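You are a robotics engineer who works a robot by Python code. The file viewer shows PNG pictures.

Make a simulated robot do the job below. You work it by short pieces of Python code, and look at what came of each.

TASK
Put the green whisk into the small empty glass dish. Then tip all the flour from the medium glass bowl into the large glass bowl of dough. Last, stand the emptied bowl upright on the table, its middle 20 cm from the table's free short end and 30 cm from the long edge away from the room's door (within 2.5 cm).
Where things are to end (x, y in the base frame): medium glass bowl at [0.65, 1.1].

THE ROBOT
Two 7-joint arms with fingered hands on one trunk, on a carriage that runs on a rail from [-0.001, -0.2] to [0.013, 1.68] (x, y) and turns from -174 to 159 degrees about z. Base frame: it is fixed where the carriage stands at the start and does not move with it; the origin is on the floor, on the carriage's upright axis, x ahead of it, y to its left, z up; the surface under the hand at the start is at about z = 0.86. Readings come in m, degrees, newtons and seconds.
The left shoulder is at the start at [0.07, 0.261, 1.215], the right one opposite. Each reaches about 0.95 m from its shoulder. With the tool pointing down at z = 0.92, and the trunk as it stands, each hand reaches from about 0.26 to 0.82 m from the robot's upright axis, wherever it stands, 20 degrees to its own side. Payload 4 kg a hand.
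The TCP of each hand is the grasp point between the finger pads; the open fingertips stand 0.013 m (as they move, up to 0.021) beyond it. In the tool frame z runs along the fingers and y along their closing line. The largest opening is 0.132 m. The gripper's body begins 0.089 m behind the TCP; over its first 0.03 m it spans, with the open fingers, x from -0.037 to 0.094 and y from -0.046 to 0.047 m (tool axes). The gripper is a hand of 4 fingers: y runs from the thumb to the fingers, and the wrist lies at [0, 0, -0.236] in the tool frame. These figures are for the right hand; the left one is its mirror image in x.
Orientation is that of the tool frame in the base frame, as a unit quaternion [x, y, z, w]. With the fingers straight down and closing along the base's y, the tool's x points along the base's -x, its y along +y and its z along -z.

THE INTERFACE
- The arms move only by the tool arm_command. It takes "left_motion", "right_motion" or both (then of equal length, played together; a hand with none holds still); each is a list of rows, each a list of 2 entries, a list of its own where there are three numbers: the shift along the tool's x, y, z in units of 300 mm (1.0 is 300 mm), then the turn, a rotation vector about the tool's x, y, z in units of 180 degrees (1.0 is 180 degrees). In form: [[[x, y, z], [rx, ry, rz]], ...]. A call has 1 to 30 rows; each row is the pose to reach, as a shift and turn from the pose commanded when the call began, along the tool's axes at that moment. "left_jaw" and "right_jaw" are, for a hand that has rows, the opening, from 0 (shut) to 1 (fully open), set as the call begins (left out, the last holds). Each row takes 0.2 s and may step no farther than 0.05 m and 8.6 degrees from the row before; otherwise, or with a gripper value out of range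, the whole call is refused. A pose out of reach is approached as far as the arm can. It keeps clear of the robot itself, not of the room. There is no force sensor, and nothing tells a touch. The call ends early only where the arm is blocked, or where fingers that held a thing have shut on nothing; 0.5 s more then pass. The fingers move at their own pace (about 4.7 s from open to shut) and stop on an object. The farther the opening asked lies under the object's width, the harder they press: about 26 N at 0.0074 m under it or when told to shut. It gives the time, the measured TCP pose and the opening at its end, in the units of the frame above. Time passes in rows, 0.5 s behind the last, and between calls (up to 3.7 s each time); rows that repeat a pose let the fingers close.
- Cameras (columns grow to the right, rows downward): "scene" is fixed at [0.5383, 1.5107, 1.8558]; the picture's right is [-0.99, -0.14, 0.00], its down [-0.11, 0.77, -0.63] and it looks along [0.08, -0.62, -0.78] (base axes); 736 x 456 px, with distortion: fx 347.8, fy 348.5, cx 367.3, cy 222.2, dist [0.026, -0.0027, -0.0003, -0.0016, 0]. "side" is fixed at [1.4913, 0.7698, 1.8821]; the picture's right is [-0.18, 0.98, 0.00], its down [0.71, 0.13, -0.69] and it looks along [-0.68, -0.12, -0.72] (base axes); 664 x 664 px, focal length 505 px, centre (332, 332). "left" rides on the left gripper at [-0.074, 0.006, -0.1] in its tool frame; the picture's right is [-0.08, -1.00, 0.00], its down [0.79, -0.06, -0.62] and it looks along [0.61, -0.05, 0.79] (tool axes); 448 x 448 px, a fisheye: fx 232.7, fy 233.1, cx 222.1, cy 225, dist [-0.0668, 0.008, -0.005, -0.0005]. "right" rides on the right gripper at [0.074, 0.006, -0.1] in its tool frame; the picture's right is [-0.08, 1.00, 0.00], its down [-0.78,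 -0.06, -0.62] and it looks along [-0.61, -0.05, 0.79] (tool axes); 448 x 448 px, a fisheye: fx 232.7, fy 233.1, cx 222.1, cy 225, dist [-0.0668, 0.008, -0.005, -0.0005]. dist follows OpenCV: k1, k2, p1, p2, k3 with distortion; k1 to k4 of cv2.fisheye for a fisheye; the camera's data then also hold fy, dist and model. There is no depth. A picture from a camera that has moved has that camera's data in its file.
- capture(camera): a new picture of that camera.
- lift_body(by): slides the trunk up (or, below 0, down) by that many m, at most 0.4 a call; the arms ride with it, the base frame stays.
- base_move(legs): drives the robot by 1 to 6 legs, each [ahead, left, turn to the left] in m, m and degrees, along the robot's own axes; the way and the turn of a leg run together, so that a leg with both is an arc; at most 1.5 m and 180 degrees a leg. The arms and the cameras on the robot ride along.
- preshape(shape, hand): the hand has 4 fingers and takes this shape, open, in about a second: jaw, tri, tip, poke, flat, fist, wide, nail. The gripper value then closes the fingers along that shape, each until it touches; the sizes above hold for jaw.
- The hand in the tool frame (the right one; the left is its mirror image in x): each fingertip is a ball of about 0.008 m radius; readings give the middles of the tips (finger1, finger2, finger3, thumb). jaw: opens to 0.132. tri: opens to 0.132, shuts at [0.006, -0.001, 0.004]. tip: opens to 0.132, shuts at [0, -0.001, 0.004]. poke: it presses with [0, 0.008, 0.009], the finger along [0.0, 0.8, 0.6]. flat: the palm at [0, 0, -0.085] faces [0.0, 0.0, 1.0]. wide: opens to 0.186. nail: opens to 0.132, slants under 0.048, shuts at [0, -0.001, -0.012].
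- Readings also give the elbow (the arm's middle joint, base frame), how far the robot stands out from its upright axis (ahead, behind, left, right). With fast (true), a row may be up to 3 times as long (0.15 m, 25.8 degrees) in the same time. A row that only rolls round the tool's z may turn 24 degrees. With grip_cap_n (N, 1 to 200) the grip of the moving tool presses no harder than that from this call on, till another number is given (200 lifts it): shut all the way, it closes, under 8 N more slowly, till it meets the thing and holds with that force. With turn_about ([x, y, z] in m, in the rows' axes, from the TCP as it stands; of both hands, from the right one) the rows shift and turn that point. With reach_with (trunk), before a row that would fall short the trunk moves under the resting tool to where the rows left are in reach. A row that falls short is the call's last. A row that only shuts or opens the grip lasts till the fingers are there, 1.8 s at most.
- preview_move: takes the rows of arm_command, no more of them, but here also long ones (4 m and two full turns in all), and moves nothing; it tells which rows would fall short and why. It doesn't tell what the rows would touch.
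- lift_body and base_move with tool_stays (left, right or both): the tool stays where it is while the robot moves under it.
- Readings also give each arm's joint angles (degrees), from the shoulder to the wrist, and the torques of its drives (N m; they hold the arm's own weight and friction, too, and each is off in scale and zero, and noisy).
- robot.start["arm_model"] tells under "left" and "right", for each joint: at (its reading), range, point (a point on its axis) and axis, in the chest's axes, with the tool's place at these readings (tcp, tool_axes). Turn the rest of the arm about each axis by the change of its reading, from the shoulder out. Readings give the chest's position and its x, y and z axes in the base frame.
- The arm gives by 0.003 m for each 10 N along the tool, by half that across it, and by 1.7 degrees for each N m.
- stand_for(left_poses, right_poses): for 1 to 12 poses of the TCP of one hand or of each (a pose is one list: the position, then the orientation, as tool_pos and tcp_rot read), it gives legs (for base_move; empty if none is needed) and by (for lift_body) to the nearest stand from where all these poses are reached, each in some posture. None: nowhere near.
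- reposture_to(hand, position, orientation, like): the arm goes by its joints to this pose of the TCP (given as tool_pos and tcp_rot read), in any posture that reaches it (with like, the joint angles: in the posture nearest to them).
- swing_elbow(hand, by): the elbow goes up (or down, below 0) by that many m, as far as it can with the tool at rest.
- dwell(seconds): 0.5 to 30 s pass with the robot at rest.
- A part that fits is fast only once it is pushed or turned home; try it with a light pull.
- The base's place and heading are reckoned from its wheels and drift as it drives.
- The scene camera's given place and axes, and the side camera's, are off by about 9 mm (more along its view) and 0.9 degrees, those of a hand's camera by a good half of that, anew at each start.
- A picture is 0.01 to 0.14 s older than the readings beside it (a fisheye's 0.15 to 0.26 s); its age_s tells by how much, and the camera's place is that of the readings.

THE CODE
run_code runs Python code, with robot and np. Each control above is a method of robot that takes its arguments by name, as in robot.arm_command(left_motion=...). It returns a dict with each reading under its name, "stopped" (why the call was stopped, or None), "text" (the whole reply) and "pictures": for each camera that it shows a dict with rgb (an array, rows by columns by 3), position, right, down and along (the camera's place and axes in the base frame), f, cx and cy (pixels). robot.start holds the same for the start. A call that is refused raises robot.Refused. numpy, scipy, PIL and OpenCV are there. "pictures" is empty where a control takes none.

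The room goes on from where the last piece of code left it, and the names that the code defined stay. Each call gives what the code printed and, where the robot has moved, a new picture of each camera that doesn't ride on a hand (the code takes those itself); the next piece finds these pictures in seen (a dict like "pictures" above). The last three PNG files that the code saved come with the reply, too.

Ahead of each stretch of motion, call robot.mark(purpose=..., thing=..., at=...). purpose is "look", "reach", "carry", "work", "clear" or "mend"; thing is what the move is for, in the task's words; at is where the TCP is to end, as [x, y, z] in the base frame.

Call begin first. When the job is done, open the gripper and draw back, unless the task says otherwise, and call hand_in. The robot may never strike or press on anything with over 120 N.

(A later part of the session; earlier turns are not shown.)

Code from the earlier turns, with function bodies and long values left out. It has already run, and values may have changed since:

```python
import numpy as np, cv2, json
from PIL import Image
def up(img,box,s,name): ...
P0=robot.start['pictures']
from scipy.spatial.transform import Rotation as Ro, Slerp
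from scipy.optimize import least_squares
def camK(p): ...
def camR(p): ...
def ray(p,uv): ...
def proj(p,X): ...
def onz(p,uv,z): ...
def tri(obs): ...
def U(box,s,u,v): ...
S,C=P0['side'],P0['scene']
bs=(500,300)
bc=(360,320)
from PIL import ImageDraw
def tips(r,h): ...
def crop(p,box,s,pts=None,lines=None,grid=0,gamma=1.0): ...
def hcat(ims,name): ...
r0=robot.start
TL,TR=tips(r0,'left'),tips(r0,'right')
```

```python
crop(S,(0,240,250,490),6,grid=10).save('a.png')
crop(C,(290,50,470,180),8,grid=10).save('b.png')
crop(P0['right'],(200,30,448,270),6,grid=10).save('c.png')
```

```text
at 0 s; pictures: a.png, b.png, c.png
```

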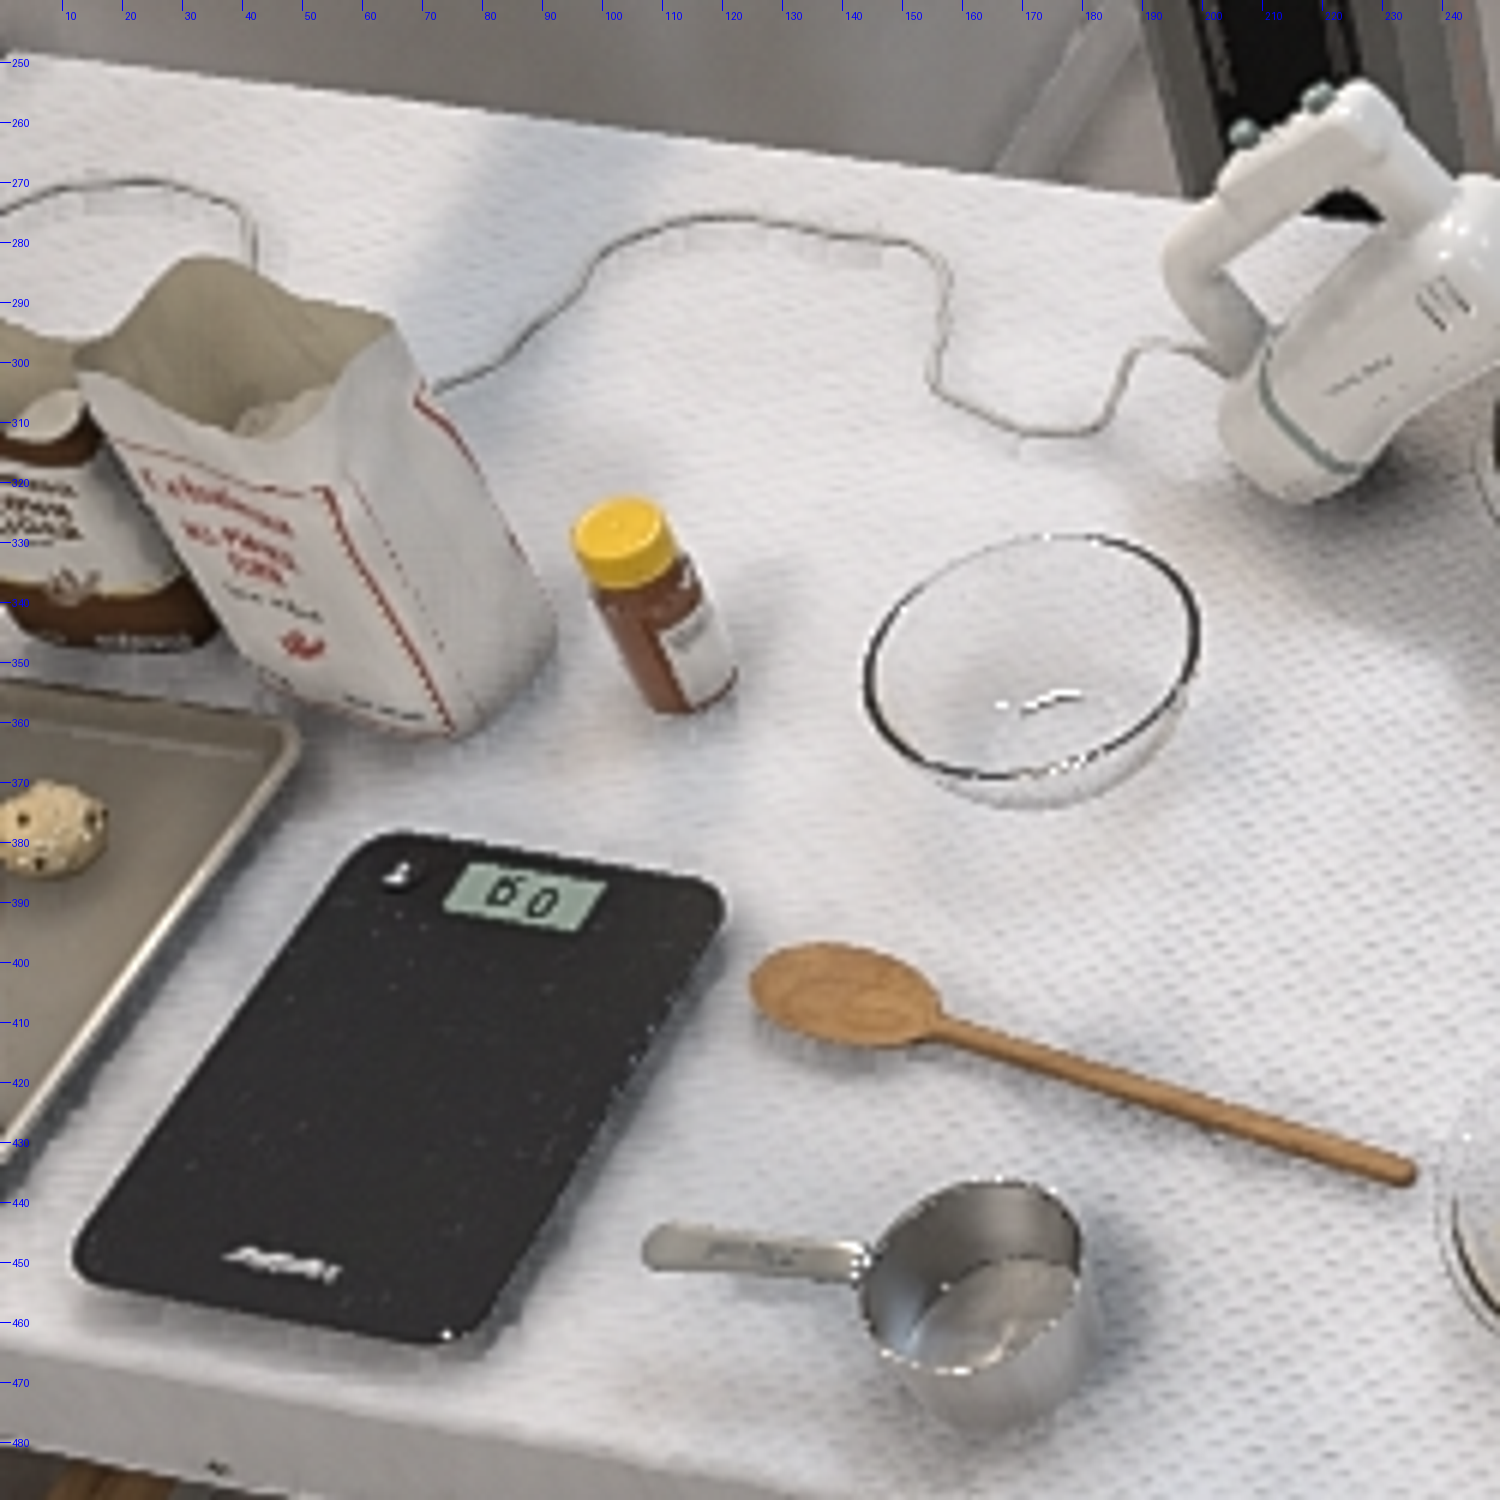

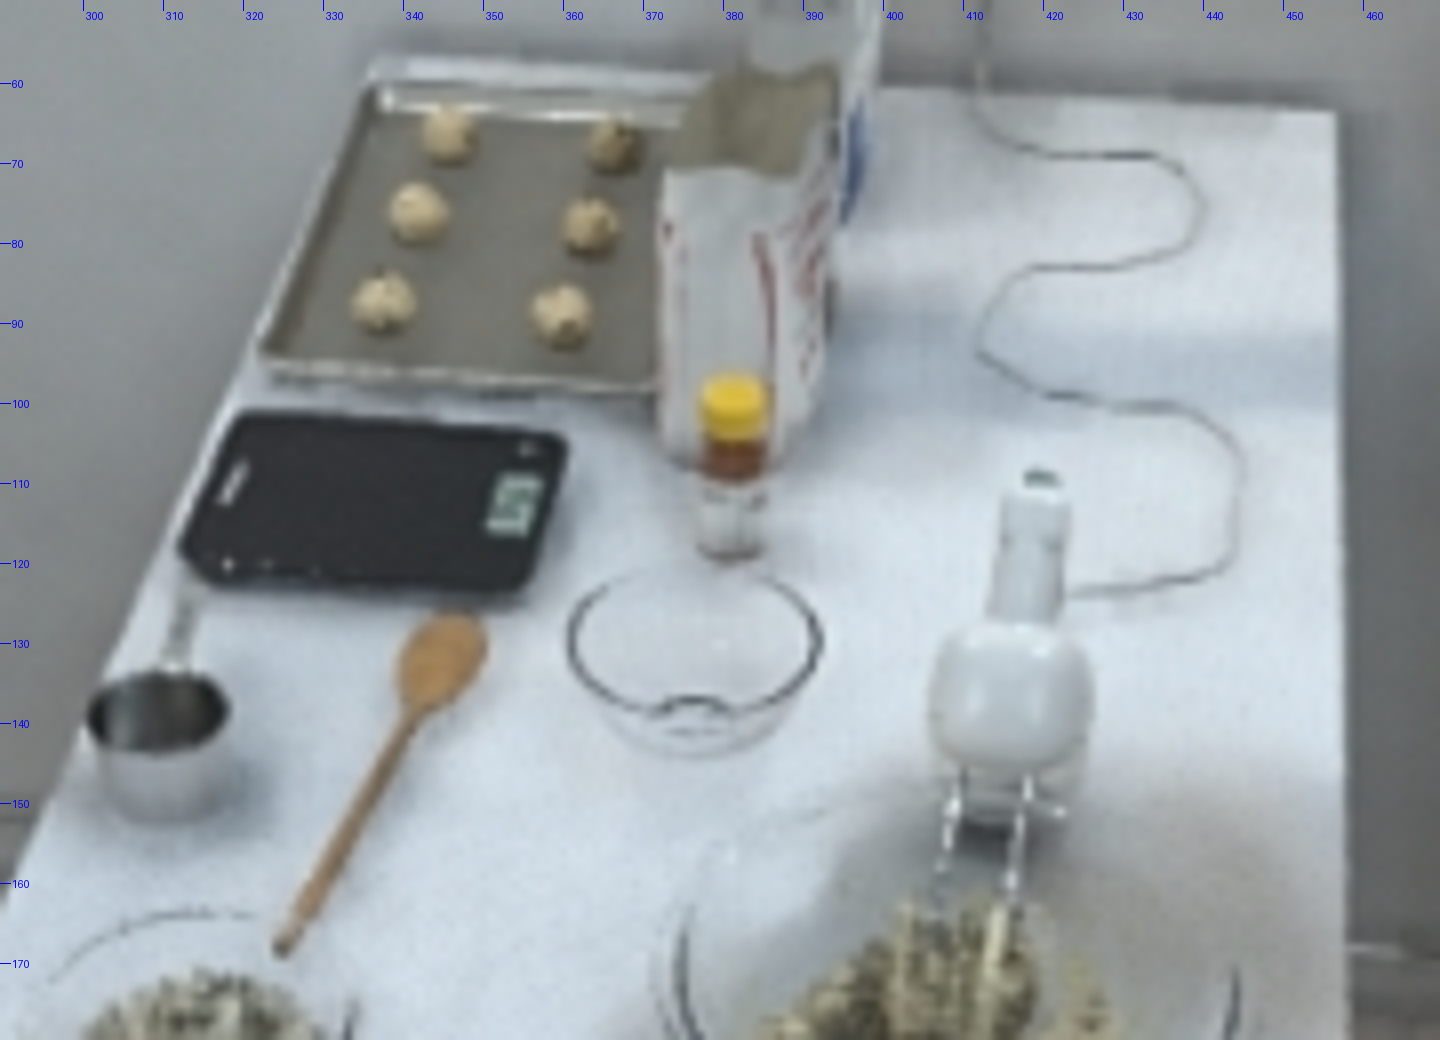

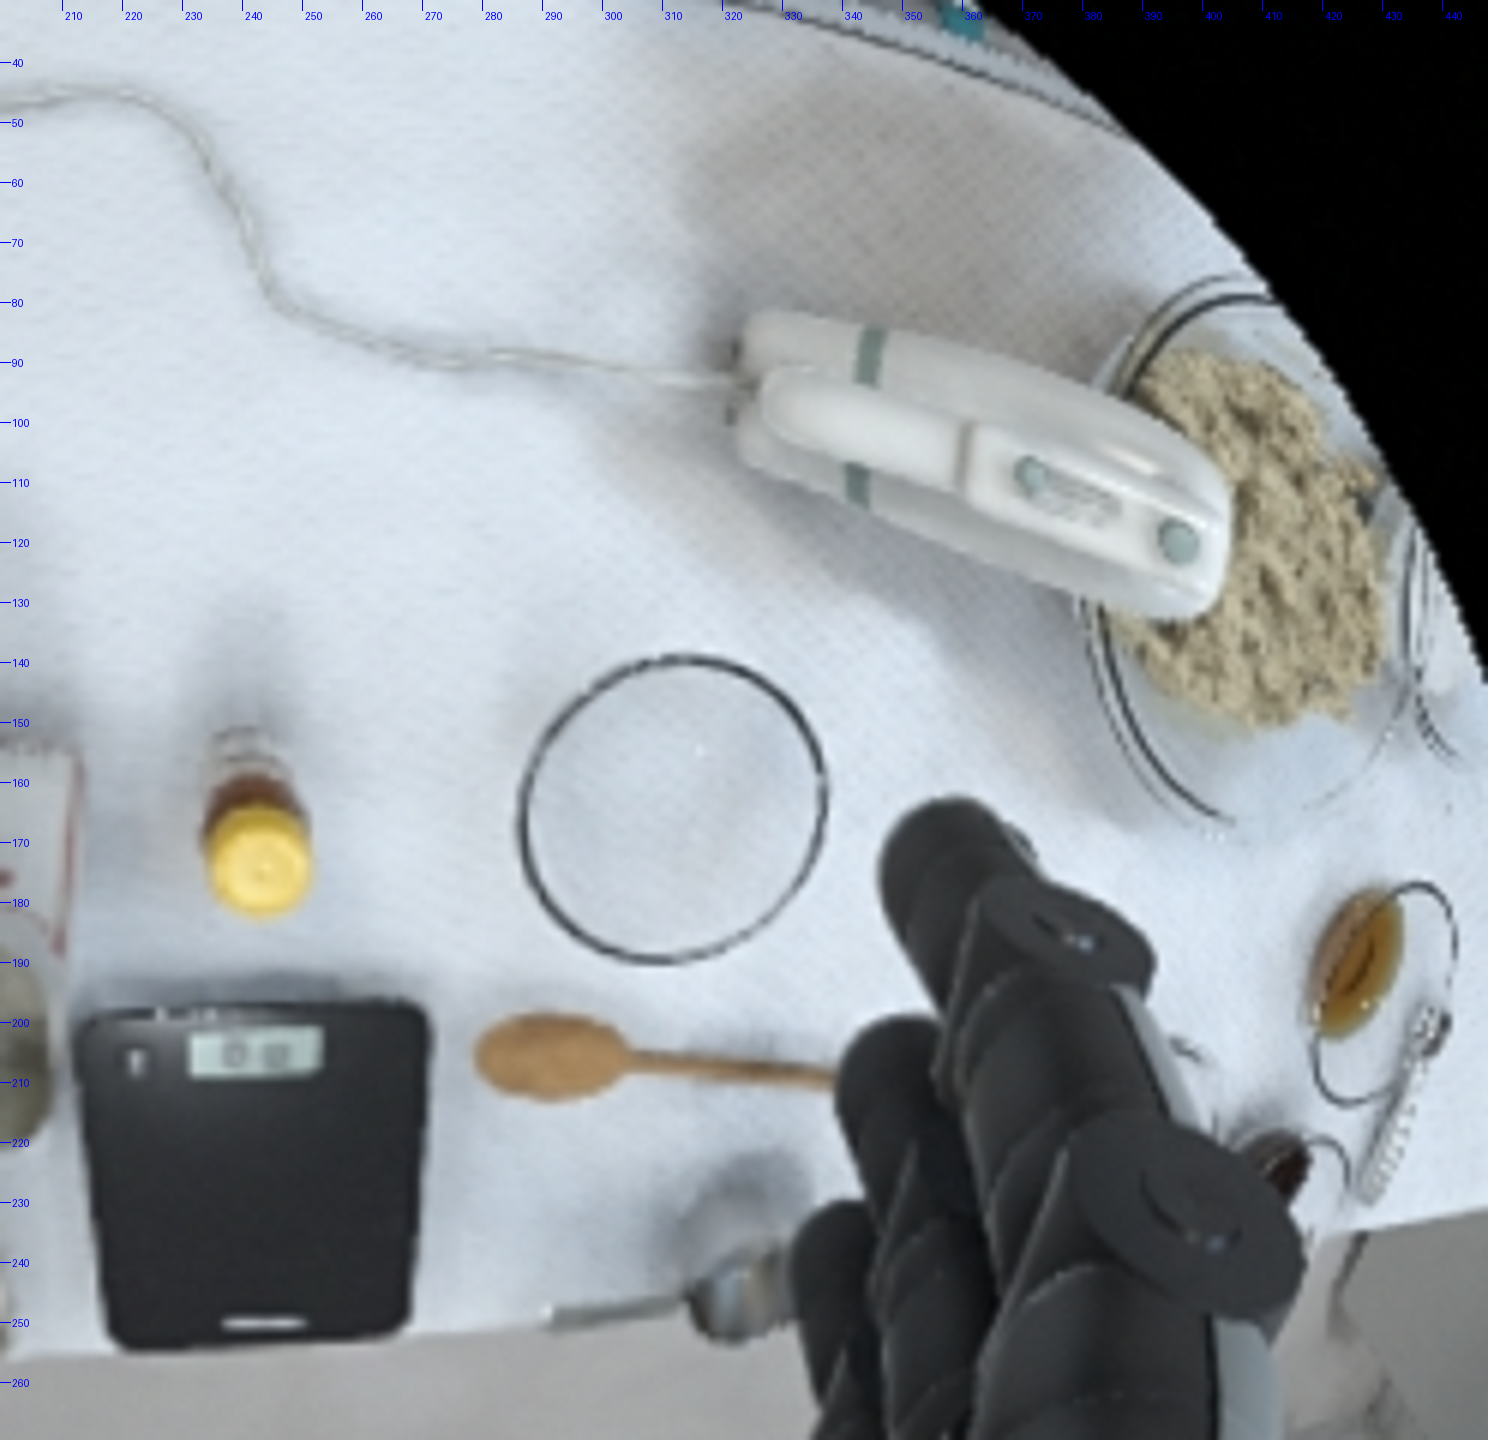

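```python
crop(S,(240,265,435,365),9,grid=10,gamma=1.6).save('a.png')
crop(C,(365,140,455,260),12,grid=10,gamma=1.6).save('b.png')
crop(P0['left'],(0,0,448,260),4,grid=20,gamma=1.3).save('c.png')
```

```text
at 0 s; pictures: a.png, b.png, c.png
```

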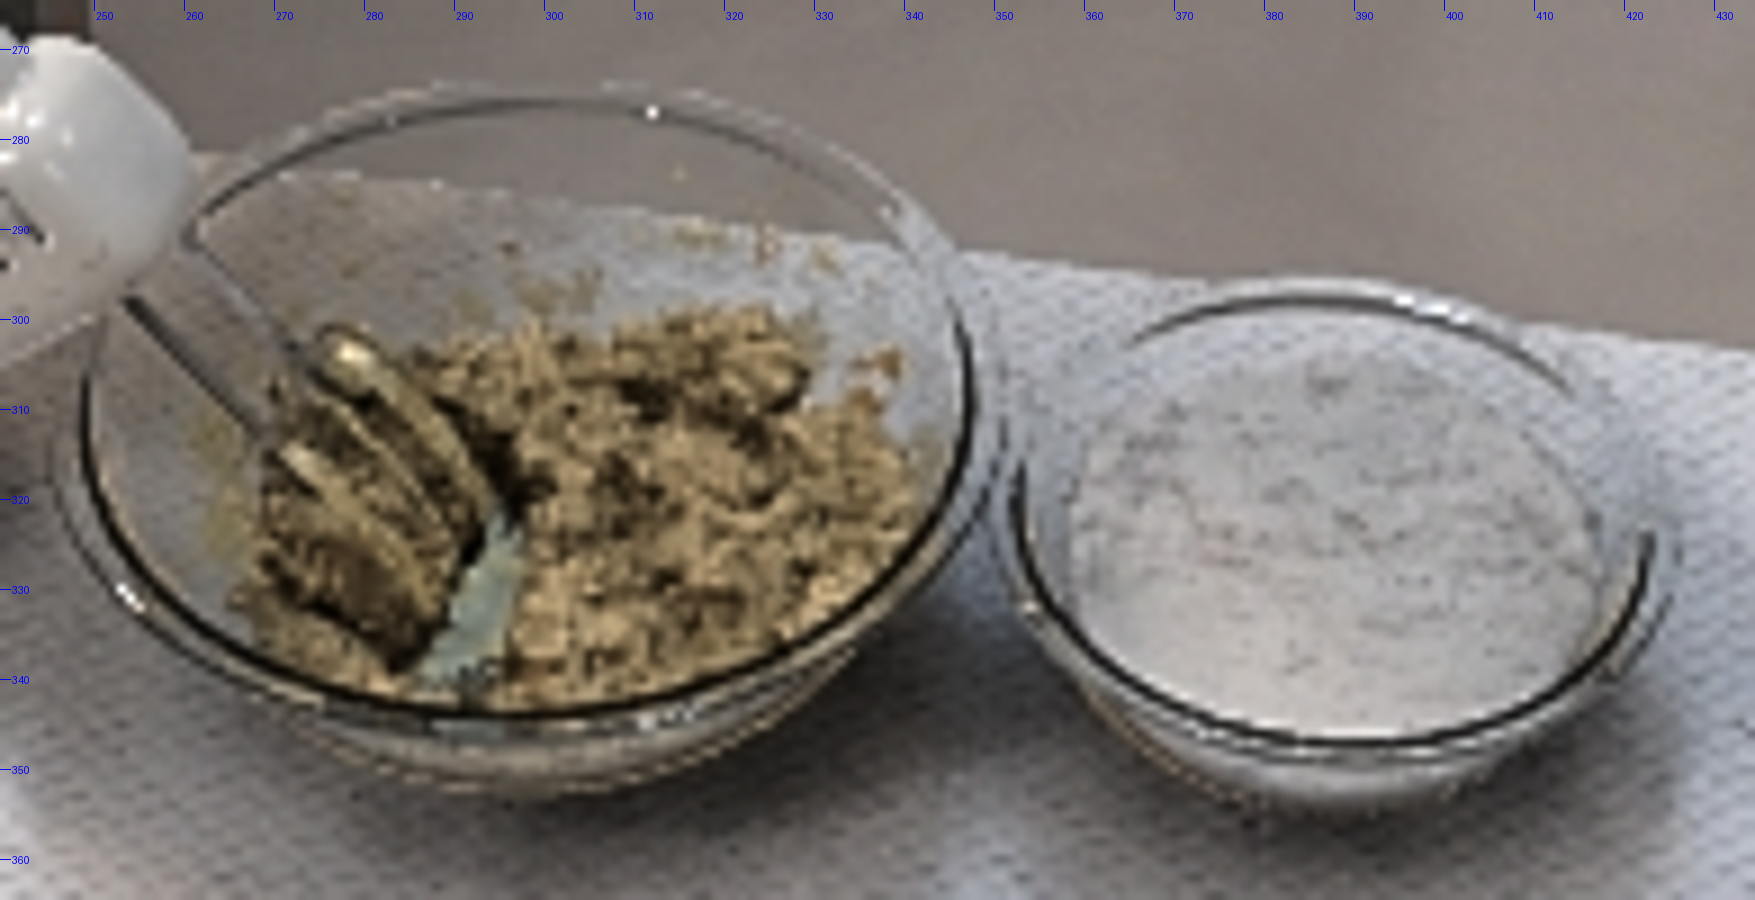

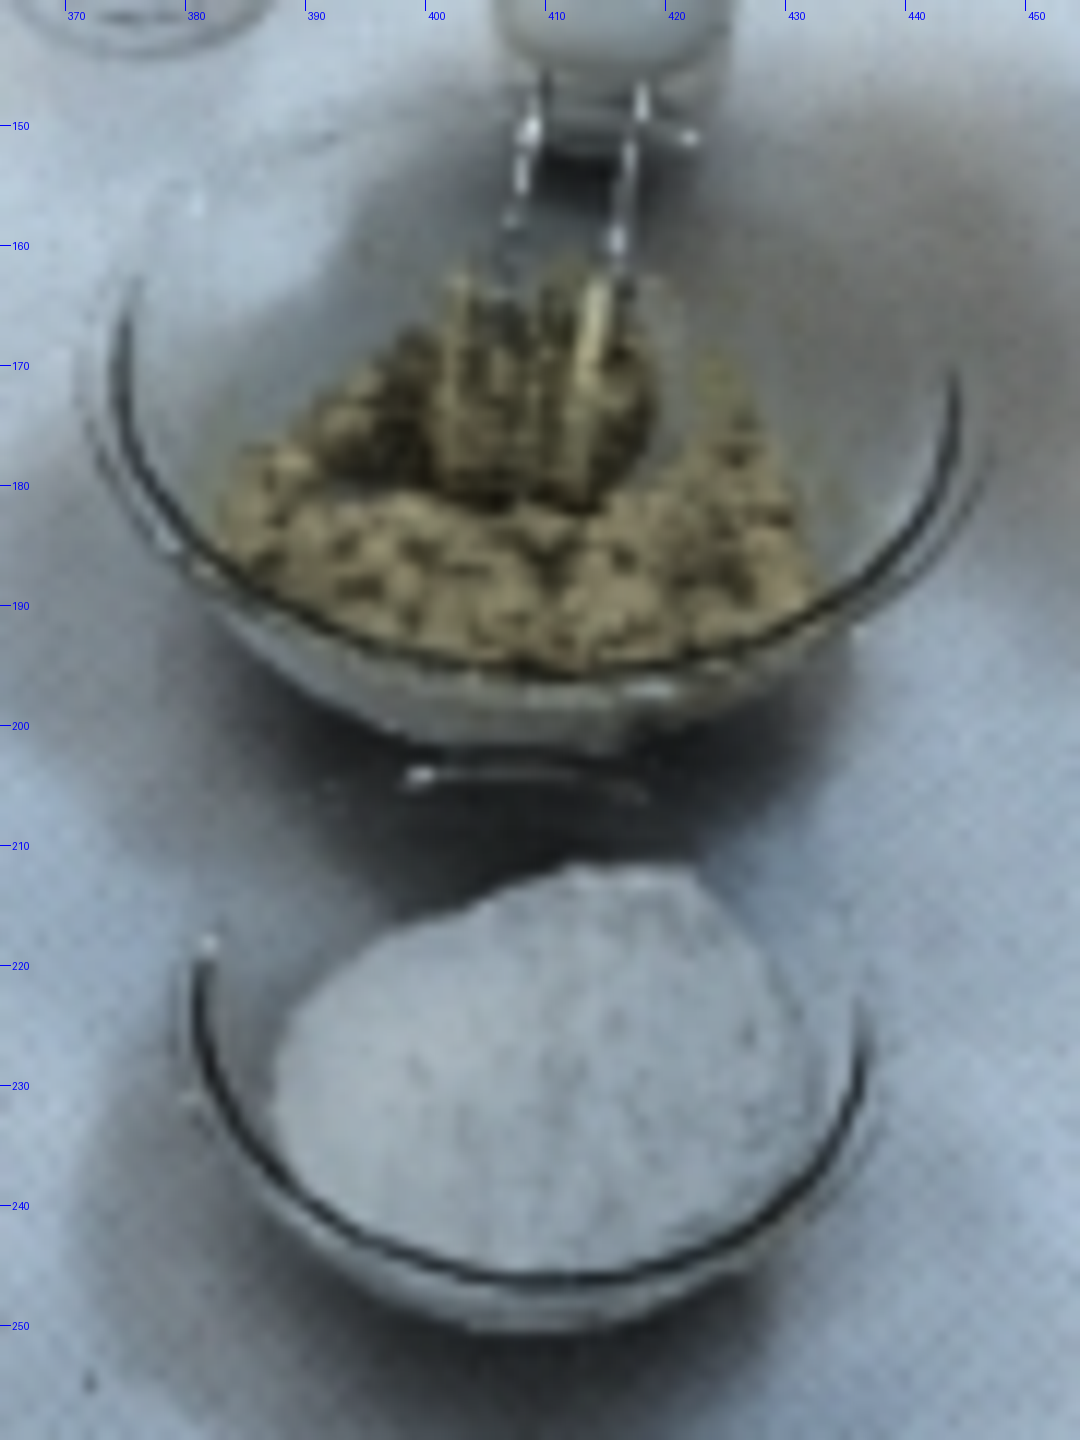

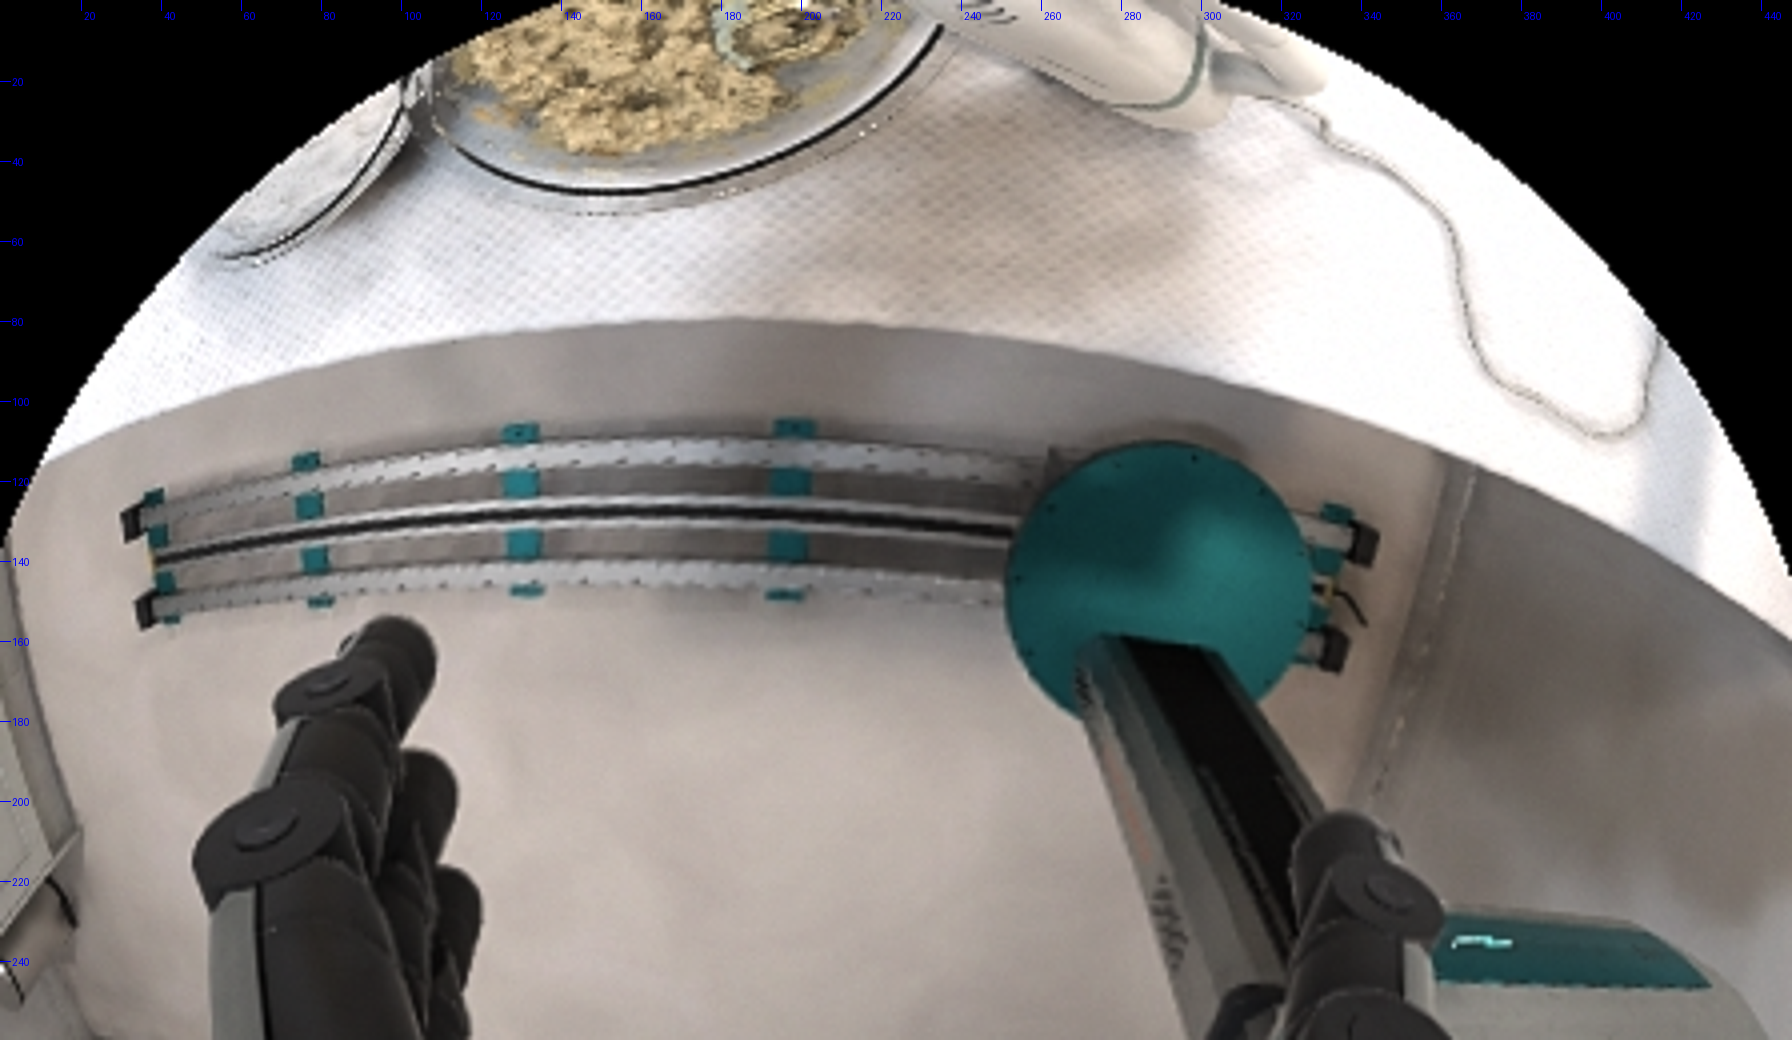

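```python
PIC={'S0':('side',S),'C0':('scene',C),'L0':('left',P0['left']),'R0':('right',P0['right'])}
CAMS=['side','scene','left','right']
def corr(p,c):
    q=dict(p); Rw=camR(p); q['position']=np.array(p['position'])+c[:3]@Rw
    Rn=Ro.from_rotvec(c[3:]).as_matrix()@Rw; q['right'],q['down'],q['along']=Rn; return q
def UU(box,s,L): return [U(box,s,u,v) for u,v in L]
KN=[]  # known points: pic, X, uv, sigma
for X,uv in zip(TR,UU((20,110),9,[(781,503),(736,548),(688,597),(180,488)])): KN.append(('S0',X,uv,.8))
for X,uv in zip(TL[:3],UU((240,90),9,[(1405-900,577),(1424-900,535),(1443-900,498)])): KN.append(('S0',X,uv,.8))
for X,uv in zip(TR[:3],UU((400,0),12,[(344,246),(270,243),(195,240)])): KN.append(('C0',X,uv,.6))
for X,uv in zip(TL[:3],UU((475,30),12,[(845-600,737),(938-600,741),(1031-600,745)])): KN.append(('C0',X,uv,.6))
for X,uv in zip(TL,UU((0,0),4,[(392,662),(417,790),(446,905),(1340,858)])): KN.append(('L0',X,uv,2))
for X,uv in zip(TR[:3],UU((200,30),6,[(950,868),(902,1082),(848,1258)])): KN.append(('R0',X,uv,2))
KN.append(('R0',TR[3],((1100-896)/2,453/2),2))
a=lambda u,v:U((0,240),6,u,v); b=lambda u,v:U((290,50),8,u,v); c_=lambda u,v:U((200,30),6,u,v); l=lambda u,v:U((0,0),4,u,v)
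rr=lambda u,v:U((0,0),2,u-896,v)
PT={'cn':[('S0',U(bs,9,725,208)),('C0',U(bc,8,815,790))],
'cf':[('S0',(636,582)),('C0',(196,375))],
'hend':[('S0',U(bs,9,178,582)),('C0',U(bc,8,235,108))],
'ferr':[('S0',U(bs,9,510,510)),('C0',U(bc,8,318,372))],
'wtip':[('S0',U(bs,9,835,432)),('C0',U(bc,8,425,700))],
'cap':[('S0',a(619,527)),('C0',b(734,390)),('R0',c_(263,872))],
'spoonend':[('S0',a(1408,1172)),('C0',b(282,948))],
'spoonbowl':[('S0',a(845,995)),('C0',b(442,662)),('R0',c_(552,1057))],
'lcd':[('S0',a(525,897)),('C0',b(515,505)),('R0',c_(256,1053))],
'btn':[('S0',a(398,875)),('C0',b(527,448)),('R0',c_(136,1061))],
'logo':[('S0',a(283,1265)),('C0',b(233,482)),('R0',c_(263,1323))],
'mixbtn':[('S0',a(1319,97)),('C0',b(1040,481)),('R0',c_(1178,541))],
'mixbtn2':[('S0',a(1243,133)),('R0',c_(1031,474))],
'cookie':[('S0',a(50,830)),('C0',b(562,315))],
'cookie2':[('C0',b(384,302)),('R0',rr(1247,485))],
'cookie3':[('C0',b(418,213)),('R0',rr(1183,487))],
'cookie4':[('C0',b(591,227)),('R0',rr(1161,429))],
'cback':[('C0',b(1337,113)),('R0',rr(968,170))],
'sleeper':[('C0',U(bc,8,880,518)),('L0',l(306,461))],
}
sa=lambda L:UU((240,265),9,L); sb=lambda L:UU((365,140),12,L)
CI={'dish':[('S0',UU((0,240),6,[(868,680),(885,735),(940,769),(1000,776),(1110,748),(1170,700),(1196,630),(1175,570),(1110,538),(905,600)])),
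 ('C0',UU((290,50),8,[(571,640),(585,678),(630,706),(760,706),(800,678),(818,640),(800,598),(590,600)])),
 ('R0',UU((200,30),6,[(522,825),(545,735),(610,675),(685,658),(780,695),(824,790),(800,880),(730,945),(655,961),(560,920)]))],
'big':[('S0',sa([(86,420),(110,520),(200,625),(350,692),(520,716),(700,685),(850,605),(945,490),(969,390),(760,150),(540,102),(350,135),(220,203)])),
 ('C0',sb([(121,370),(150,490),(250,595),(400,657),(560,675),(720,652),(860,585),(935,490),(955,400)])),
 ('L0',UU((0,0),4,[(460,151),(520,180),(620,192),(720,178),(820,135),(900,80),(940,30)])),
 ('R0',UU((200,30),6,[(1270,299),(1210,305),(1160,345),(1127,395),(1098,610),(1115,700),(1160,775),(1210,815)]))],
'med':[('S0',sa([(1017,500),(1040,595),(1120,675),(1230,725),(1360,744),(1490,720),(1590,660),(1647,560),(1540,365),(1440,317),(1320,299),(1200,313),(1145,336)])),
 ('C0',sb([(199,1000),(220,1100),(290,1195),(400,1255),(550,1281),(700,1255),(800,1185),(860,1070),(520,768)])),
 ('L0',UU((0,0),4,[(230,258),(280,241),(330,203),(375,150),(402,100)]))],
'medout':[('S0',sa([(1677,560),(1665,610),(1620,678),(1500,740),(1360,764),(1220,745),(995,510),(1330,277)])),
 ('C0',sb([(175,1000),(195,1110),(550,1308),(840,1180),(882,1090)])),
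 ('L0',UU((0,0),4,[(245,266),(290,248),(412,120)]))],
'bigout':[('S0',sa([(52,460),(90,565),(200,665),(520,742),(1004,420),(975,530),(560,80),(320,120),(800,140)])),
 ('C0',sb([(82,400),(110,490),(975,480),(920,570),(560,706)])),
 ('L0',UU((0,0),4,[(600,214),(730,193),(870,128),(940,65)])),
 ('R0',UU((200,30),6,[(1220,278),(1150,320),(1085,650),(1120,750),(1170,808)]))],
}
# table near edge points
ED=[('L0',UU((0,0),4,[(45,465),(300,381),(560,331),(760,318),(1000,337),(1300,406),(1600,535)])),
    ('S0',UU((0,240),6,[(10,51),(600,123),(1150,197)])),('C0',UU((290,50),8,[(1342,400),(1347,900)])+[U(bc,8,808,50)])]
def bundle(zsig=0.01,verbose=True):
    pn=list(PT);cn=list(CI)
    x0=[np.zeros(24)]
    for n in pn: x0.append(tri([(PIC[k][1],uv) for k,uv in PT[n]])[0])
    for n in cn:
        k,uv=CI[n][0]; X=onz(PIC[k][1],uv,.93); m=X.mean(0); x0.append([m[0],m[1],.93,np.linalg.norm(X-m,axis=1).mean()])
    x0.append([.86]); x0=np.concatenate(x0)
    def unpack(x):
        cc={c:x[6*i:6*i+6] for i,c in enumerate(CAMS)}
        pts={n:x[24+3*i:27+3*i] for i,n in enumerate(pn)}; o=24+3*len(pn)
        ci={n:x[o+4*i:o+4*i+4] for i,n in enumerate(cn)}
        return cc,pts,ci,x[-1]
    def f(x,show=False):
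        cc,pts,ci,zt=unpack(x); Q={k:corr(p,cc[c]) for k,(c,p) in PIC.items()}; r=[]
        for c in CAMS:
            s=1 if c in('side','scene') else .55
            r+=list(cc[c]/(s*np.array([.007,.007,.012,.012,.012,.012])))
        for k,X,uv,s in KN:
            e=(proj(Q[k],X)[0]-uv); r+=list(e/s)
            if show and np.abs(e/s).max()>1.5: print('KN',k,e)
        for n in pn:
            for k,uv in PT[n]:
                e=(proj(Q[k],pts[n])[0]-uv); r+=list(e/(.5 if k[0] in 'SC' else .8))
                if show and np.abs(e).max()>1: print(n,k,e)
        for n in cn:
            cx,cy,cz,R=ci[n]
            for k,uv in CI[n]:
                X=onz(Q[k],uv,cz).reshape(-1,3); an=np.arctan2(X[:,1]-cy,X[:,0]-cx)
                pp=lambda an:proj(Q[k],np.c_[cx+R*np.cos(an),cy+R*np.sin(an),cz+0*an])
                p1=pp(an);t=pp(an+.01)-p1;t/=np.linalg.norm(t,axis=1)[:,None];d=np.array(uv)-p1
                e=d[:,0]*t[:,1]-d[:,1]*t[:,0]; r+=list(e/(.6 if k[0] in 'SC' else 1))
                if show: print(n,k,'rms %.2f'%np.sqrt((e**2).mean()))
        for n in('cn','cf','cback'): r.append((pts[n][2]-zt)/.002)
        for k,uv in ED:
            X=onz(Q[k],uv,zt).reshape(-1,3); A,B=pts['cn'],pts['cback']
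            r+=list((X[:,0]-(A[0]+(B[0]-A[0])*(X[:,1]-A[1])/(B[1]-A[1])))/.003)
        r.append((zt-.86)/zsig)
        return np.array(r)
    s=least_squares(f,x0,loss='soft_l1',x_scale=.01)
    if verbose: f(s.x,True)
    cc,pts,ci,zt=unpack(s.x)
    if verbose:
        for c in CAMS: print(c,cc[c][:3]*1000,np.degrees(cc[c][3:]))
        for n in pn: print(n,pts[n])
        for n in cn: print(n,ci[n])
        print('zt',zt,'cost',s.cost)
    return cc,pts,ci,zt
CC,PTS,CIR,ZT=bundle(0.05)
```

```text
sleeper L0 [-0.0732 -2.3013]
dish S0 rms 0.24
dish C0 rms 0.17
dish R0 rms 0.19
big S0 rms 0.26
big C0 rms 0.27
big L0 rms 0.31
big R0 rms 0.45
med S0 rms 0.19
med C0 rms 0.17
med L0 rms 0.24
medout S0 rms 0.28
medout C0 rms 0.16
medout L0 rms 1.11
bigout S0 rms 0.36
bigout C0 rms 0.11
bigout L0 rms 0.23
bigout R0 rms 0.37
side [ 3.0821  0.0261 -8.3237] [-0.1281  0.1369  0.305 ]
scene [-10.0315  -9.0235   0.2265] [-0.5583  0.9383  0.0209]
left [ 0.2707  7.3197 -5.3845] [-0.1144 -0.1396  0.068 ]
right [-2.0421  1.0726  5.0277] [ 0.103   0.1147 -0.0047]
cn [0.3503 1.2944 0.855 ]
cf [1.0678 1.2913 0.8554]
hend [0.556  1.1063 0.8671]
ferr [0.5194 1.1995 0.8796]
wtip [0.4777 1.295  0.8875]
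cap [0.7114 0.0335 0.9625]
spoonend [0.9013 0.4334 0.8672]
spoonbowl [0.8632 0.1805 0.8678]
lcd [0.8461 0.0326 0.8765]
btn [ 0.8466 -0.0238  0.8788]
logo [1.0229 0.0318 0.8763]
mixbtn [0.5326 0.3063 1.0946]
mixbtn2 [0.5268 0.2647 1.0651]
cookie [ 0.8507 -0.183   0.8774]
cookie2 [ 0.9712 -0.185   0.8768]
cookie3 [ 0.9695 -0.2978  0.878 ]
cookie4 [ 0.8499 -0.2993  0.8763]
cback [ 0.3362 -0.5628  0.8551]
sleeper [0.2302 1.0829 0.4189]
dish [0.7114 0.2108 0.919  0.0697]
big [0.5485 0.5092 0.9621 0.1305]
med [0.5308 0.7479 0.9379 0.0932]
medout [0.5305 0.7487 0.9381 0.1011]
bigout [0.549  0.51   0.9626 0.1415]
zt 0.8553704882598456 cost 24.938559865140647
at 0 s; pictures: none, as the robot has not moved
```

```python
def Q(k): return corr(PIC[k][1],CC[PIC[k][0]])
print(onz(Q('C0'),[U(bc,8,880,518),(468,304)],0.01))
print(onz(Q('L0'),[l(306,461),l(520,432),l(795,428)],0.01))
PT.pop('sleeper')
CC,PTS,CIR,ZT=bundle(0.004)
print(robot.start['text'][:3000])
```

```text
[[0.1409 0.9633 0.01  ]
 [0.1324 0.53   0.01  ]]
[[0.1579 1.3741 0.01  ]
 [0.1561 0.9463 0.01  ]
 [0.1515 0.5135 0.01  ]]
dish S0 rms 0.24
dish C0 rms 0.17
dish R0 rms 0.19
big S0 rms 0.26
big C0 rms 0.25
big L0 rms 0.29
big R0 rms 0.45
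med S0 rms 0.19
med C0 rms 0.16
med L0 rms 0.25
medout S0 rms 0.28
medout C0 rms 0.17
medout L0 rms 1.08
bigout S0 rms 0.36
bigout C0 rms 0.11
bigout L0 rms 0.24
bigout R0 rms 0.37
side [ 3.1237 -0.0134 -8.001 ] [-0.1406  0.1383  0.3177]
scene [-8.7361 -9.4513  0.6992] [-0.559   1.0008 -0.0103]
left [ 0.5277  7.1346 -5.918 ] [-0.0614 -0.1265  0.129 ]
right [-2.1557  0.9812  5.0268] [ 0.1459  0.0614 -0.0167]
cn [0.3505 1.2939 0.8559]
cf [1.0676 1.2909 0.8564]
hend [0.556  1.106  0.8679]
ferr [0.5195 1.1992 0.8803]
wtip [0.4777 1.2945 0.8883]
cap [0.7116 0.0338 0.9629]
spoonend [0.9014 0.4337 0.868 ]
spoonbowl [0.8633 0.181  0.8685]
lcd [0.8462 0.0331 0.8771]
btn [ 0.8468 -0.0233  0.8795]
logo [1.023  0.0324 0.8771]
mixbtn [0.5327 0.3064 1.0948]
mixbtn2 [0.5269 0.2648 1.0654]
cookie [ 0.8509 -0.1823  0.8781]
cookie2 [ 0.9713 -0.1843  0.8776]
cookie3 [ 0.9695 -0.297   0.8788]
cookie4 [ 0.85   -0.2985  0.877 ]
cback [ 0.3371 -0.5608  0.8561]
dish [0.7115 0.2111 0.9196 0.0696]
big [0.5485 0.5093 0.9625 0.1304]
med [0.5308 0.7478 0.9384 0.0932]
medout [0.5305 0.7486 0.9386 0.1011]
bigout [0.5491 0.51   0.963  0.1415]
zt 0.8564647353606067 cost 22.993074764905856
time_s: 0.0
left_tool_pos: [0.2885, 0.3885, 1.2805]
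left_tcp_rot: [0.0, 1.0, 0.0, 0.001]
left_grip_width: 0.1317
left_shape: jaw
left_fingertips: [[-0.0231, 0.0737, 0.0047], [-0.0004, 0.0738, 0.0036], [0.0232, 0.0741, 0.005], [0.0007, -0.0758, 0.004]]
left_joint angles: [17.8, 119.5, 15.7, 114.6, -48.1, 106.0, -59.8]
left_joint torques: [6.05, 12.46, 5.21, -5.2, 0.77, 0.12, 0.03]
left_elbow: [0.0386, 0.5801, 1.4057]
right_tool_pos: [0.5601, 0.0009, 1.3267]
right_tcp_rot: [0.0, 1.0, 0.0, 0.0]
right_grip_width: 0.1319
right_shape: jaw
right_fingertips: [[0.0229, 0.0738, 0.0057], [0.0002, 0.0741, 0.0056], [-0.023, 0.0741, 0.006], [0.0002, -0.0751, 0.0038]]
right_joint angles: [120.2, 3.8, -74.8, 68.4, 114.2, -115.2, -15.8]
right_joint torques: [26.44, 3.26, 5.41, -1.29, -0.59, 0.02, 0.1]
right_elbow: [0.3894, -0.2543, 1.4084]
trunk travel left (down, up): [-0.692, 0.248]
robot x, y, heading: [-0.0028, -0.0019, 0.1]
stands out: [0.602, 0.218, 1.891, 0.411]
chest position: [-0.0003, -0.0003, 1.2143]
chest axes: [[1.0, 0.0, 0.0], [0.0, 1.0, 0.0], [0.0, 0.0, 1.0]]
at 0 s; pictures: none, as the robot has not moved
```

```python
AM=robot.start['arm_model']
def rotm(ax,an):
    K=np.array([[0,-ax[2],ax[1]],[ax[2],0,-ax[0]],[-ax[1],ax[0],0]]);return np.eye(3)+np.sin(an)*K+(1-np.cos(an))*K@K
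AMn={h:dict(at=np.radians(m['at']),rg=np.radians(m['range']),pt=np.array(m['point']),ax=np.array(m['axis'])/np.linalg.norm(m['axis'],axis=1)[:,None],tcp=np.array(m['tcp']),R=Ro.from_matrix(np.array(m['tool_axes']).T).as_matrix()) for h,m in AM.items()}
def fk(h,q):
    m=AMn[h];R=np.eye(3);t=np.zeros(3);P=[];A=[]
    for i in range(7):
        P.append(R@m['pt'][i]+t);A.append(R@m['ax'][i])
        Ri=rotm(m['ax'][i],q[i]-m['at'][i]);t=t+R@(m['pt'][i]-Ri@m['pt'][i]);R=R@Ri
    return R@m['tcp']+t,R@m['R'],np.array(P),np.array(A)
def chest(y,hd,z=1.2143): return np.array([0.0005+0.00745*y,y,z]),rotm([0,0,1],np.radians(hd))
def ik(h,q,p,R,ch,it=40,null=.15):
    m=AMn[h];p=ch[1].T@(p-ch[0]);R=ch[1].T@R;q=q.copy();mid=m['rg'].mean(1);hw=(m['rg'][:,1]-m['rg'][:,0])/2
    for k in range(it):
        pp,RR,P,A=fk(h,q);e=np.r_[p-pp,.3*Ro.from_matrix(R@RR.T).as_rotvec()]
        J=np.vstack([np.cross(A,pp-P).T,.3*A.T]);Ji=J.T@np.linalg.inv(J@J.T+1e-4*np.eye(6))
        g=-((q-mid)/hw)**5*null*(k<it-8)
        dq=Ji@e+(np.eye(7)-Ji@J)@g;dq*=min(1,.2/np.abs(dq).max());q=np.clip(q+dq,m['rg'][:,0],m['rg'][:,1])
    pp,RR,P,A=fk(h,q);err=np.linalg.norm(np.r_[p-pp,.3*Ro.from_matrix(R@RR.T).as_rotvec()])
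    return q,err,np.degrees(np.min(hw-np.abs(q-mid))),P@ch[1].T+ch[0]
def unit(v): v=np.array(v,float);return v/np.linalg.norm(v)
def Ryz(y,z):
    z=unit(z);y=np.array(y,float);y=unit(y-z*(y@z));return np.c_[np.cross(y,z),y,z]
def Rxz(x,z):
    x=unit(x);z=np.array(z,float);z=unit(z-x*(x@z));return np.c_[x,np.cross(z,x),z]
def lin(A,B,n):
    sl=Slerp([0,1],Ro.from_matrix([A[1],B[1]]));return [(A[0]+(B[0]-A[0])*t,sl(t).as_matrix()) for t in np.linspace(0,1,n+1)[1:]]
Z=np.array([0,0,1.])
def Rz(d): return rotm(Z,np.radians(d))
# bowl frame: origin rim centre, x = away from robot (pour toward -x), y = left
def grip_in_bowl(h,al=22,dep=.016,r=.089):
    s=1 if h=='left' else -1;a=np.radians(al)
    z=np.array([0,-s*np.sin(a),-np.cos(a)]);R=Ryz([0,s,0],z)
    return np.array([0,s*r,-dep])-R@np.array([0,-.001,.0045]),R
def hands(c,Rb,G=None):
    o={}
    for h in('left','right'):
        p,R=G[h] if G else grip_in_bowl(h);o[h]=(c+Rb@p,Rb@R)
    return o
def bowlR(psi,t): return Rz(psi)@rotm([0,1,0],-np.radians(t))
def pourpose(psi,t,lip): 
    Rb=bowlR(psi,t);return np.array(lip)-Rb@np.array([-.1,0,0]),Rb
def run(h,q,path,ch,lab):
    w=[]
    for p,R in path:
        q2,e,mg,P=ik(h,q,p,R,ch,it=20);w.append((e,mg,np.degrees(np.abs(q2-q).max())));q=q2
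    w=np.array(w);print('  ',h,lab,'err %.4f margin %.0f step %.0f'%(w[:,0].max(),w[:,1].min(),w[:,2].max()),np.degrees(q).round(),'elbow',P[3].round(2),'wrist',P[5].round(2));return q
wa=unit(PTS['wtip']-PTS['hend'])
for by,hd in[(.62,-40),(.72,-35),(.8,-45)]:
    ch=chest(by,hd);print(by,hd)
    ql=AMn['left']['at'].copy();qr=AMn['right']['at'].copy()
    cur=lambda h,q:(ch[0]+ch[1]@fk(h,q)[0],ch[1]@fk(h,q)[1])
    Wp=(PTS['hend']+wa*.04,Rxz(wa,-Z))
    ql=run('left',ql,lin(cur('left',ql),Wp,12),ch,'whisk')
    hdg=unit([-.9,-.44,0]);ax=unit(hdg*np.cos(.35)-Z*np.sin(.35));Rd=Rxz(ax,-Z);Rd=Rd@rotm([1,0,0],np.radians(62))
    Dp=(np.array([.7115,.211,.94])-hdg*.104,Rd)
    ql=run('left',ql,lin(Wp,Dp,20),ch,'dish')
    psi=-50;c0=np.array([.5308,.748,.9385]);H=hands(c0,bowlR(psi,0))
    q={'left':run('left',ql,lin(Dp,H['left'],15),ch,'bowl'),'right':run('right',qr,lin(cur('right',qr),H['right'],20),ch,'bowl')}
    PP=[(c0,bowlR(psi,0))]+[pourpose(psi,t,[.545,.525,z]) for t,z in[(0,1.11),(45,1.06),(90,1.02),(135,1.03)]]
    for A,B in zip(PP[:-1],PP[1:]):
        for h in q: q[h]=run(h,q[h],[hands(*x)[h] for x in lin(A,B,8)],ch,'pour')
```

```text
0.62 -40
   left whisk err 0.0000 margin 11 step 19 [  66.  129. -106.   93.  -80.   58. -158.] elbow [0.27 1.14 1.29] wrist [0.55 1.12 1.11]
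   left dish err 0.0000 margin 20 step 10 [  61.   36.  -61.   68. -138.   30.    3.] elbow [0.57 0.74 1.08] wrist [0.68 0.43 1.04]
   left bowl err 0.0000 margin 37 step 11 [  40.  103.  -66.  100.  -61.   70. -111.] elbow [0.44 1.08 1.27] wrist [0.67 0.86 1.15]
   right bowl err 0.0371 margin -0 step 10 [  83.  -23. -100.   96.   67.  -68. -133.] elbow [0.25 0.3  1.17] wrist [0.4  0.61 1.14]
   left pour err 0.0000 margin 17 step 11 [ 94.  56. -83.  72. -69.  97. -80.] elbow [0.59 0.85 1.23] wrist [0.75 0.56 1.32]
   right pour err 0.0000 margin 1 step 6 [  97.    2.  -82.   90.   93.  -76. -171.] elbow [0.19 0.15 1.26] wrist [0.47 0.33 1.32]
   left pour err 0.0000 margin 24 step 7 [ 81.  83. -72. 107. -74.  51. -89.] elbow [0.52 1.   1.21] wrist [0.63 0.7  1.28]
   right pour err 0.0000 margin 5 step 5 [ 118.   -2. -109.  115.   56.  -70. -138.] elbow [0.17 0.2  1.38] wrist [0.36 0.47 1.28]
   left pour err 0.0631 margin 0 step 31 [ 151.  126. -147.  124.  -62.   21. -147.] elbow [0.37 1.06 1.02] wrist [0.55 0.82 1.15]
   right pour err 0.0038 margin -0 step 6 [ 115.  -23. -126.  120.   27. -111. -125.] elbow [0.24 0.31 1.34] wrist [0.28 0.57 1.12]
   left pour err 0.1622 margin 0 step 15 [ 169.  147. -147.  118.  -50.   57. -172.] elbow [0.34 0.96 0.91] wrist [0.58 0.85 1.11]
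   right pour err 0.0637 margin -0 step 30 [  74.  -20. -131.   92.  -50. -115. -172.] elbow [0.23 0.28 1.1 ] wrist [0.27 0.58 0.95]
0.72 -35
   left whisk err 0.0000 margin 14 step 16 [  46.  118.  -87.  106.  -84.   54. -135.] elbow [0.32 1.24 1.32] wrist [0.55 1.12 1.11]
   left dish err 0.0000 margin 29 step 17 [  73.   10.  -76.   31. -113.   17.  -16.] elbow [0.52 0.71 1.11] wrist [0.68 0.43 1.04]
   left bowl err 0.0000 margin 35 step 14 [ 63.  81. -74.  98. -73.  80. -92.] elbow [0.49 1.14 1.18] wrist [0.67 0.86 1.15]
   right bowl err 0.0000 margin 9 step 10 [  88.   -7. -103.  109.   68.  -63. -132.] elbow [0.26 0.32 1.2 ] wrist [0.39 0.63 1.15]
   left pour err 0.0000 margin 22 step 10 [ 98.  32. -93.  52. -64.  93. -84.] elbow [0.58 0.85 1.26] wrist [0.75 0.56 1.32]
   right pour err 0.0346 margin 0 step 6 [  93.   17.  -78.   93.   93.  -81. -172.] elbow [0.17 0.19 1.24] wrist [0.47 0.33 1.32]
   left pour err 0.0000 margin 28 step 8 [ 86.  59. -76.  96. -83.  52. -79.] elbow [0.57 1.02 1.21] wrist [0.63 0.7  1.28]
   right pour err 0.0189 margin 0 step 7 [ 116.   16. -113.  121.   51.  -68. -144.] elbow [0.14 0.21 1.37] wrist [0.36 0.47 1.28]
   left pour err 0.0000 margin 24 step 17 [  32.   72.  -35.  120. -122.    6.  -72.] elbow [0.49 1.13 1.11] wrist [0.55 0.8  1.12]
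   right pour err 0.0000 margin 5 step 7 [ 111.   -4. -133.  128.   13. -110. -128.] elbow [0.23 0.3  1.33] wrist [0.27 0.57 1.12]
   left pour err 0.0000 margin 25 step 11 [  28.   67.  -56.  107. -125.  -59. -102.] elbow [0.48 1.11 1.07] wrist [0.54 0.81 0.95]
   right pour err 0.0608 margin 0 step 26 [  76.   -0. -129.  101.  -58. -115. -172.] elbow [0.22 0.28 1.1 ] wrist [0.27 0.58 0.95]
0.8 -45
   left whisk err 0.0000 margin 14 step 16 [  49.  126.  -95.  115.  -87.   50. -125.] elbow [0.36 1.27 1.34] wrist [0.55 1.12 1.11]
   left dish err 0.0000 margin 21 step 22 [  74.   12.  -76.   23. -113.   16.  -15.] elbow [0.53 0.71 1.12] wrist [0.68 0.43 1.04]
   left bowl err 0.0000 margin 39 step 18 [ 58.  87. -71. 103. -72.  74. -85.] elbow [0.54 1.16 1.2 ] wrist [0.67 0.86 1.15]
   right bowl err 0.0000 margin 9 step 10 [  89.   -7. -102.  105.   74.  -60. -147.] elbow [0.19 0.36 1.2 ] wrist [0.39 0.63 1.15]
   left pour err 0.0000 margin 22 step 11 [ 97.  38. -90.  51. -66.  93. -79.] elbow [0.6  0.86 1.25] wrist [0.75 0.56 1.32]
   right pour err 0.1352 margin 0 step 9 [  91.    4.  -72.   71.   92.  -86. -172.] elbow [0.14 0.31 1.23] wrist [0.47 0.33 1.32]
   left pour err 0.0000 margin 28 step 8 [ 87.  63. -77.  97. -89.  52. -71.] elbow [0.6  1.02 1.21] wrist [0.63 0.7  1.28]
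   right pour err 0.1176 margin 0 step 10 [ 118.   11. -118.  110.   53.  -51. -153.] elbow [0.08 0.3  1.38] wrist [0.36 0.47 1.28]
   left pour err 0.0000 margin 18 step 24 [  15.   68.  -12.  125. -142.   18.  -55.] elbow [0.53 1.13 1.08] wrist [0.55 0.8  1.12]
   right pour err 0.0000 margin 19 step 9 [ 103.    4. -128.  119.   -3.  -95. -141.] elbow [0.13 0.3  1.28] wrist [0.27 0.57 1.12]
   left pour err 0.0000 margin 21 step 22 [  11.   65.  -37.  109. -124.  -54. -108.] elbow [0.51 1.13 1.05] wrist [0.54 0.81 0.95]
   right pour err 0.0114 margin 0 step 10 [  63.    9. -110.   95.  -75.  -89. -172.] elbow [0.08 0.31 1.03] wrist [0.27 0.58 0.95]
at 0 s; pictures: none, as the robot has not moved
```

```python
def pose(r,h): return np.array(r[h+'_tool_pos'],float),Ro.from_quat(r[h+'_tcp_rot']).as_matrix()
def rows(A,path):
    return [[(A[1].T@(p-A[0])/.3).tolist(),(Ro.from_matrix(A[1].T@R).as_rotvec()/np.pi).tolist()] for p,R in path]
def virt(path,ch,ch0=(np.array([0,0,1.2143]),np.eye(3))):
    return [(ch0[0]+ch0[1]@ch[1].T@(p-ch[0]),ch0[1]@ch[1].T@R) for p,R in path]
ch=chest(.8,-45)
pl=[Wp,(Wp[0]+[0,0,.2],Wp[1]),(Dp[0]+[0,0,.2],Dp[1]),Dp]
o=robot.preview_move(left_motion=rows(pose(r0,'left'),virt(pl,ch)))
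print(o)
o=robot.preview_move(**{h+'_motion':rows(pose(r0,h),virt([hands(*x)[h] for x in PP],ch)) for h in('left','right')})
print(o['text'])
```

```text
{'stopped': None, 'text': 'every row is in reach\nleft fingertips at the last pose, as now bent (base frame): [[0.935, 0.233, 0.883], [0.928, 0.212, 0.875], [0.921, 0.192, 0.868], [0.979, 0.147, 1.0]]', 'every row is in reach': '', 'left fingertips at the last pose, as now bent (base frame)': [[0.935, 0.233, 0.883], [0.928, 0.212, 0.875], [0.921, 0.192, 0.868], [0.979, 0.147, 1.0]], 'pictures': {}}
right hand would fall short: row 2, 3, 4, 5 (row 2: joint 7 at its end (1 is at the shoulder); short by 0.173 m and 0.0 degrees; the last pose is in reach with the trunk moved by 0.05 m; with reach_with the robot looks for a place from which the rows are in reach)
left fingertips at the last pose, as now bent (base frame): [[0.534, 0.349, 1.148], [0.55, 0.347, 1.132], [0.567, 0.346, 1.116], [0.498, 0.213, 1.092]]
right fingertips at the last pose, as now bent (base frame): [[0.505, 0.034, 1.147], [0.521, 0.032, 1.131], [0.537, 0.031, 1.115], [0.493, 0.173, 1.091]]
at 0 s; pictures: scene, side
```

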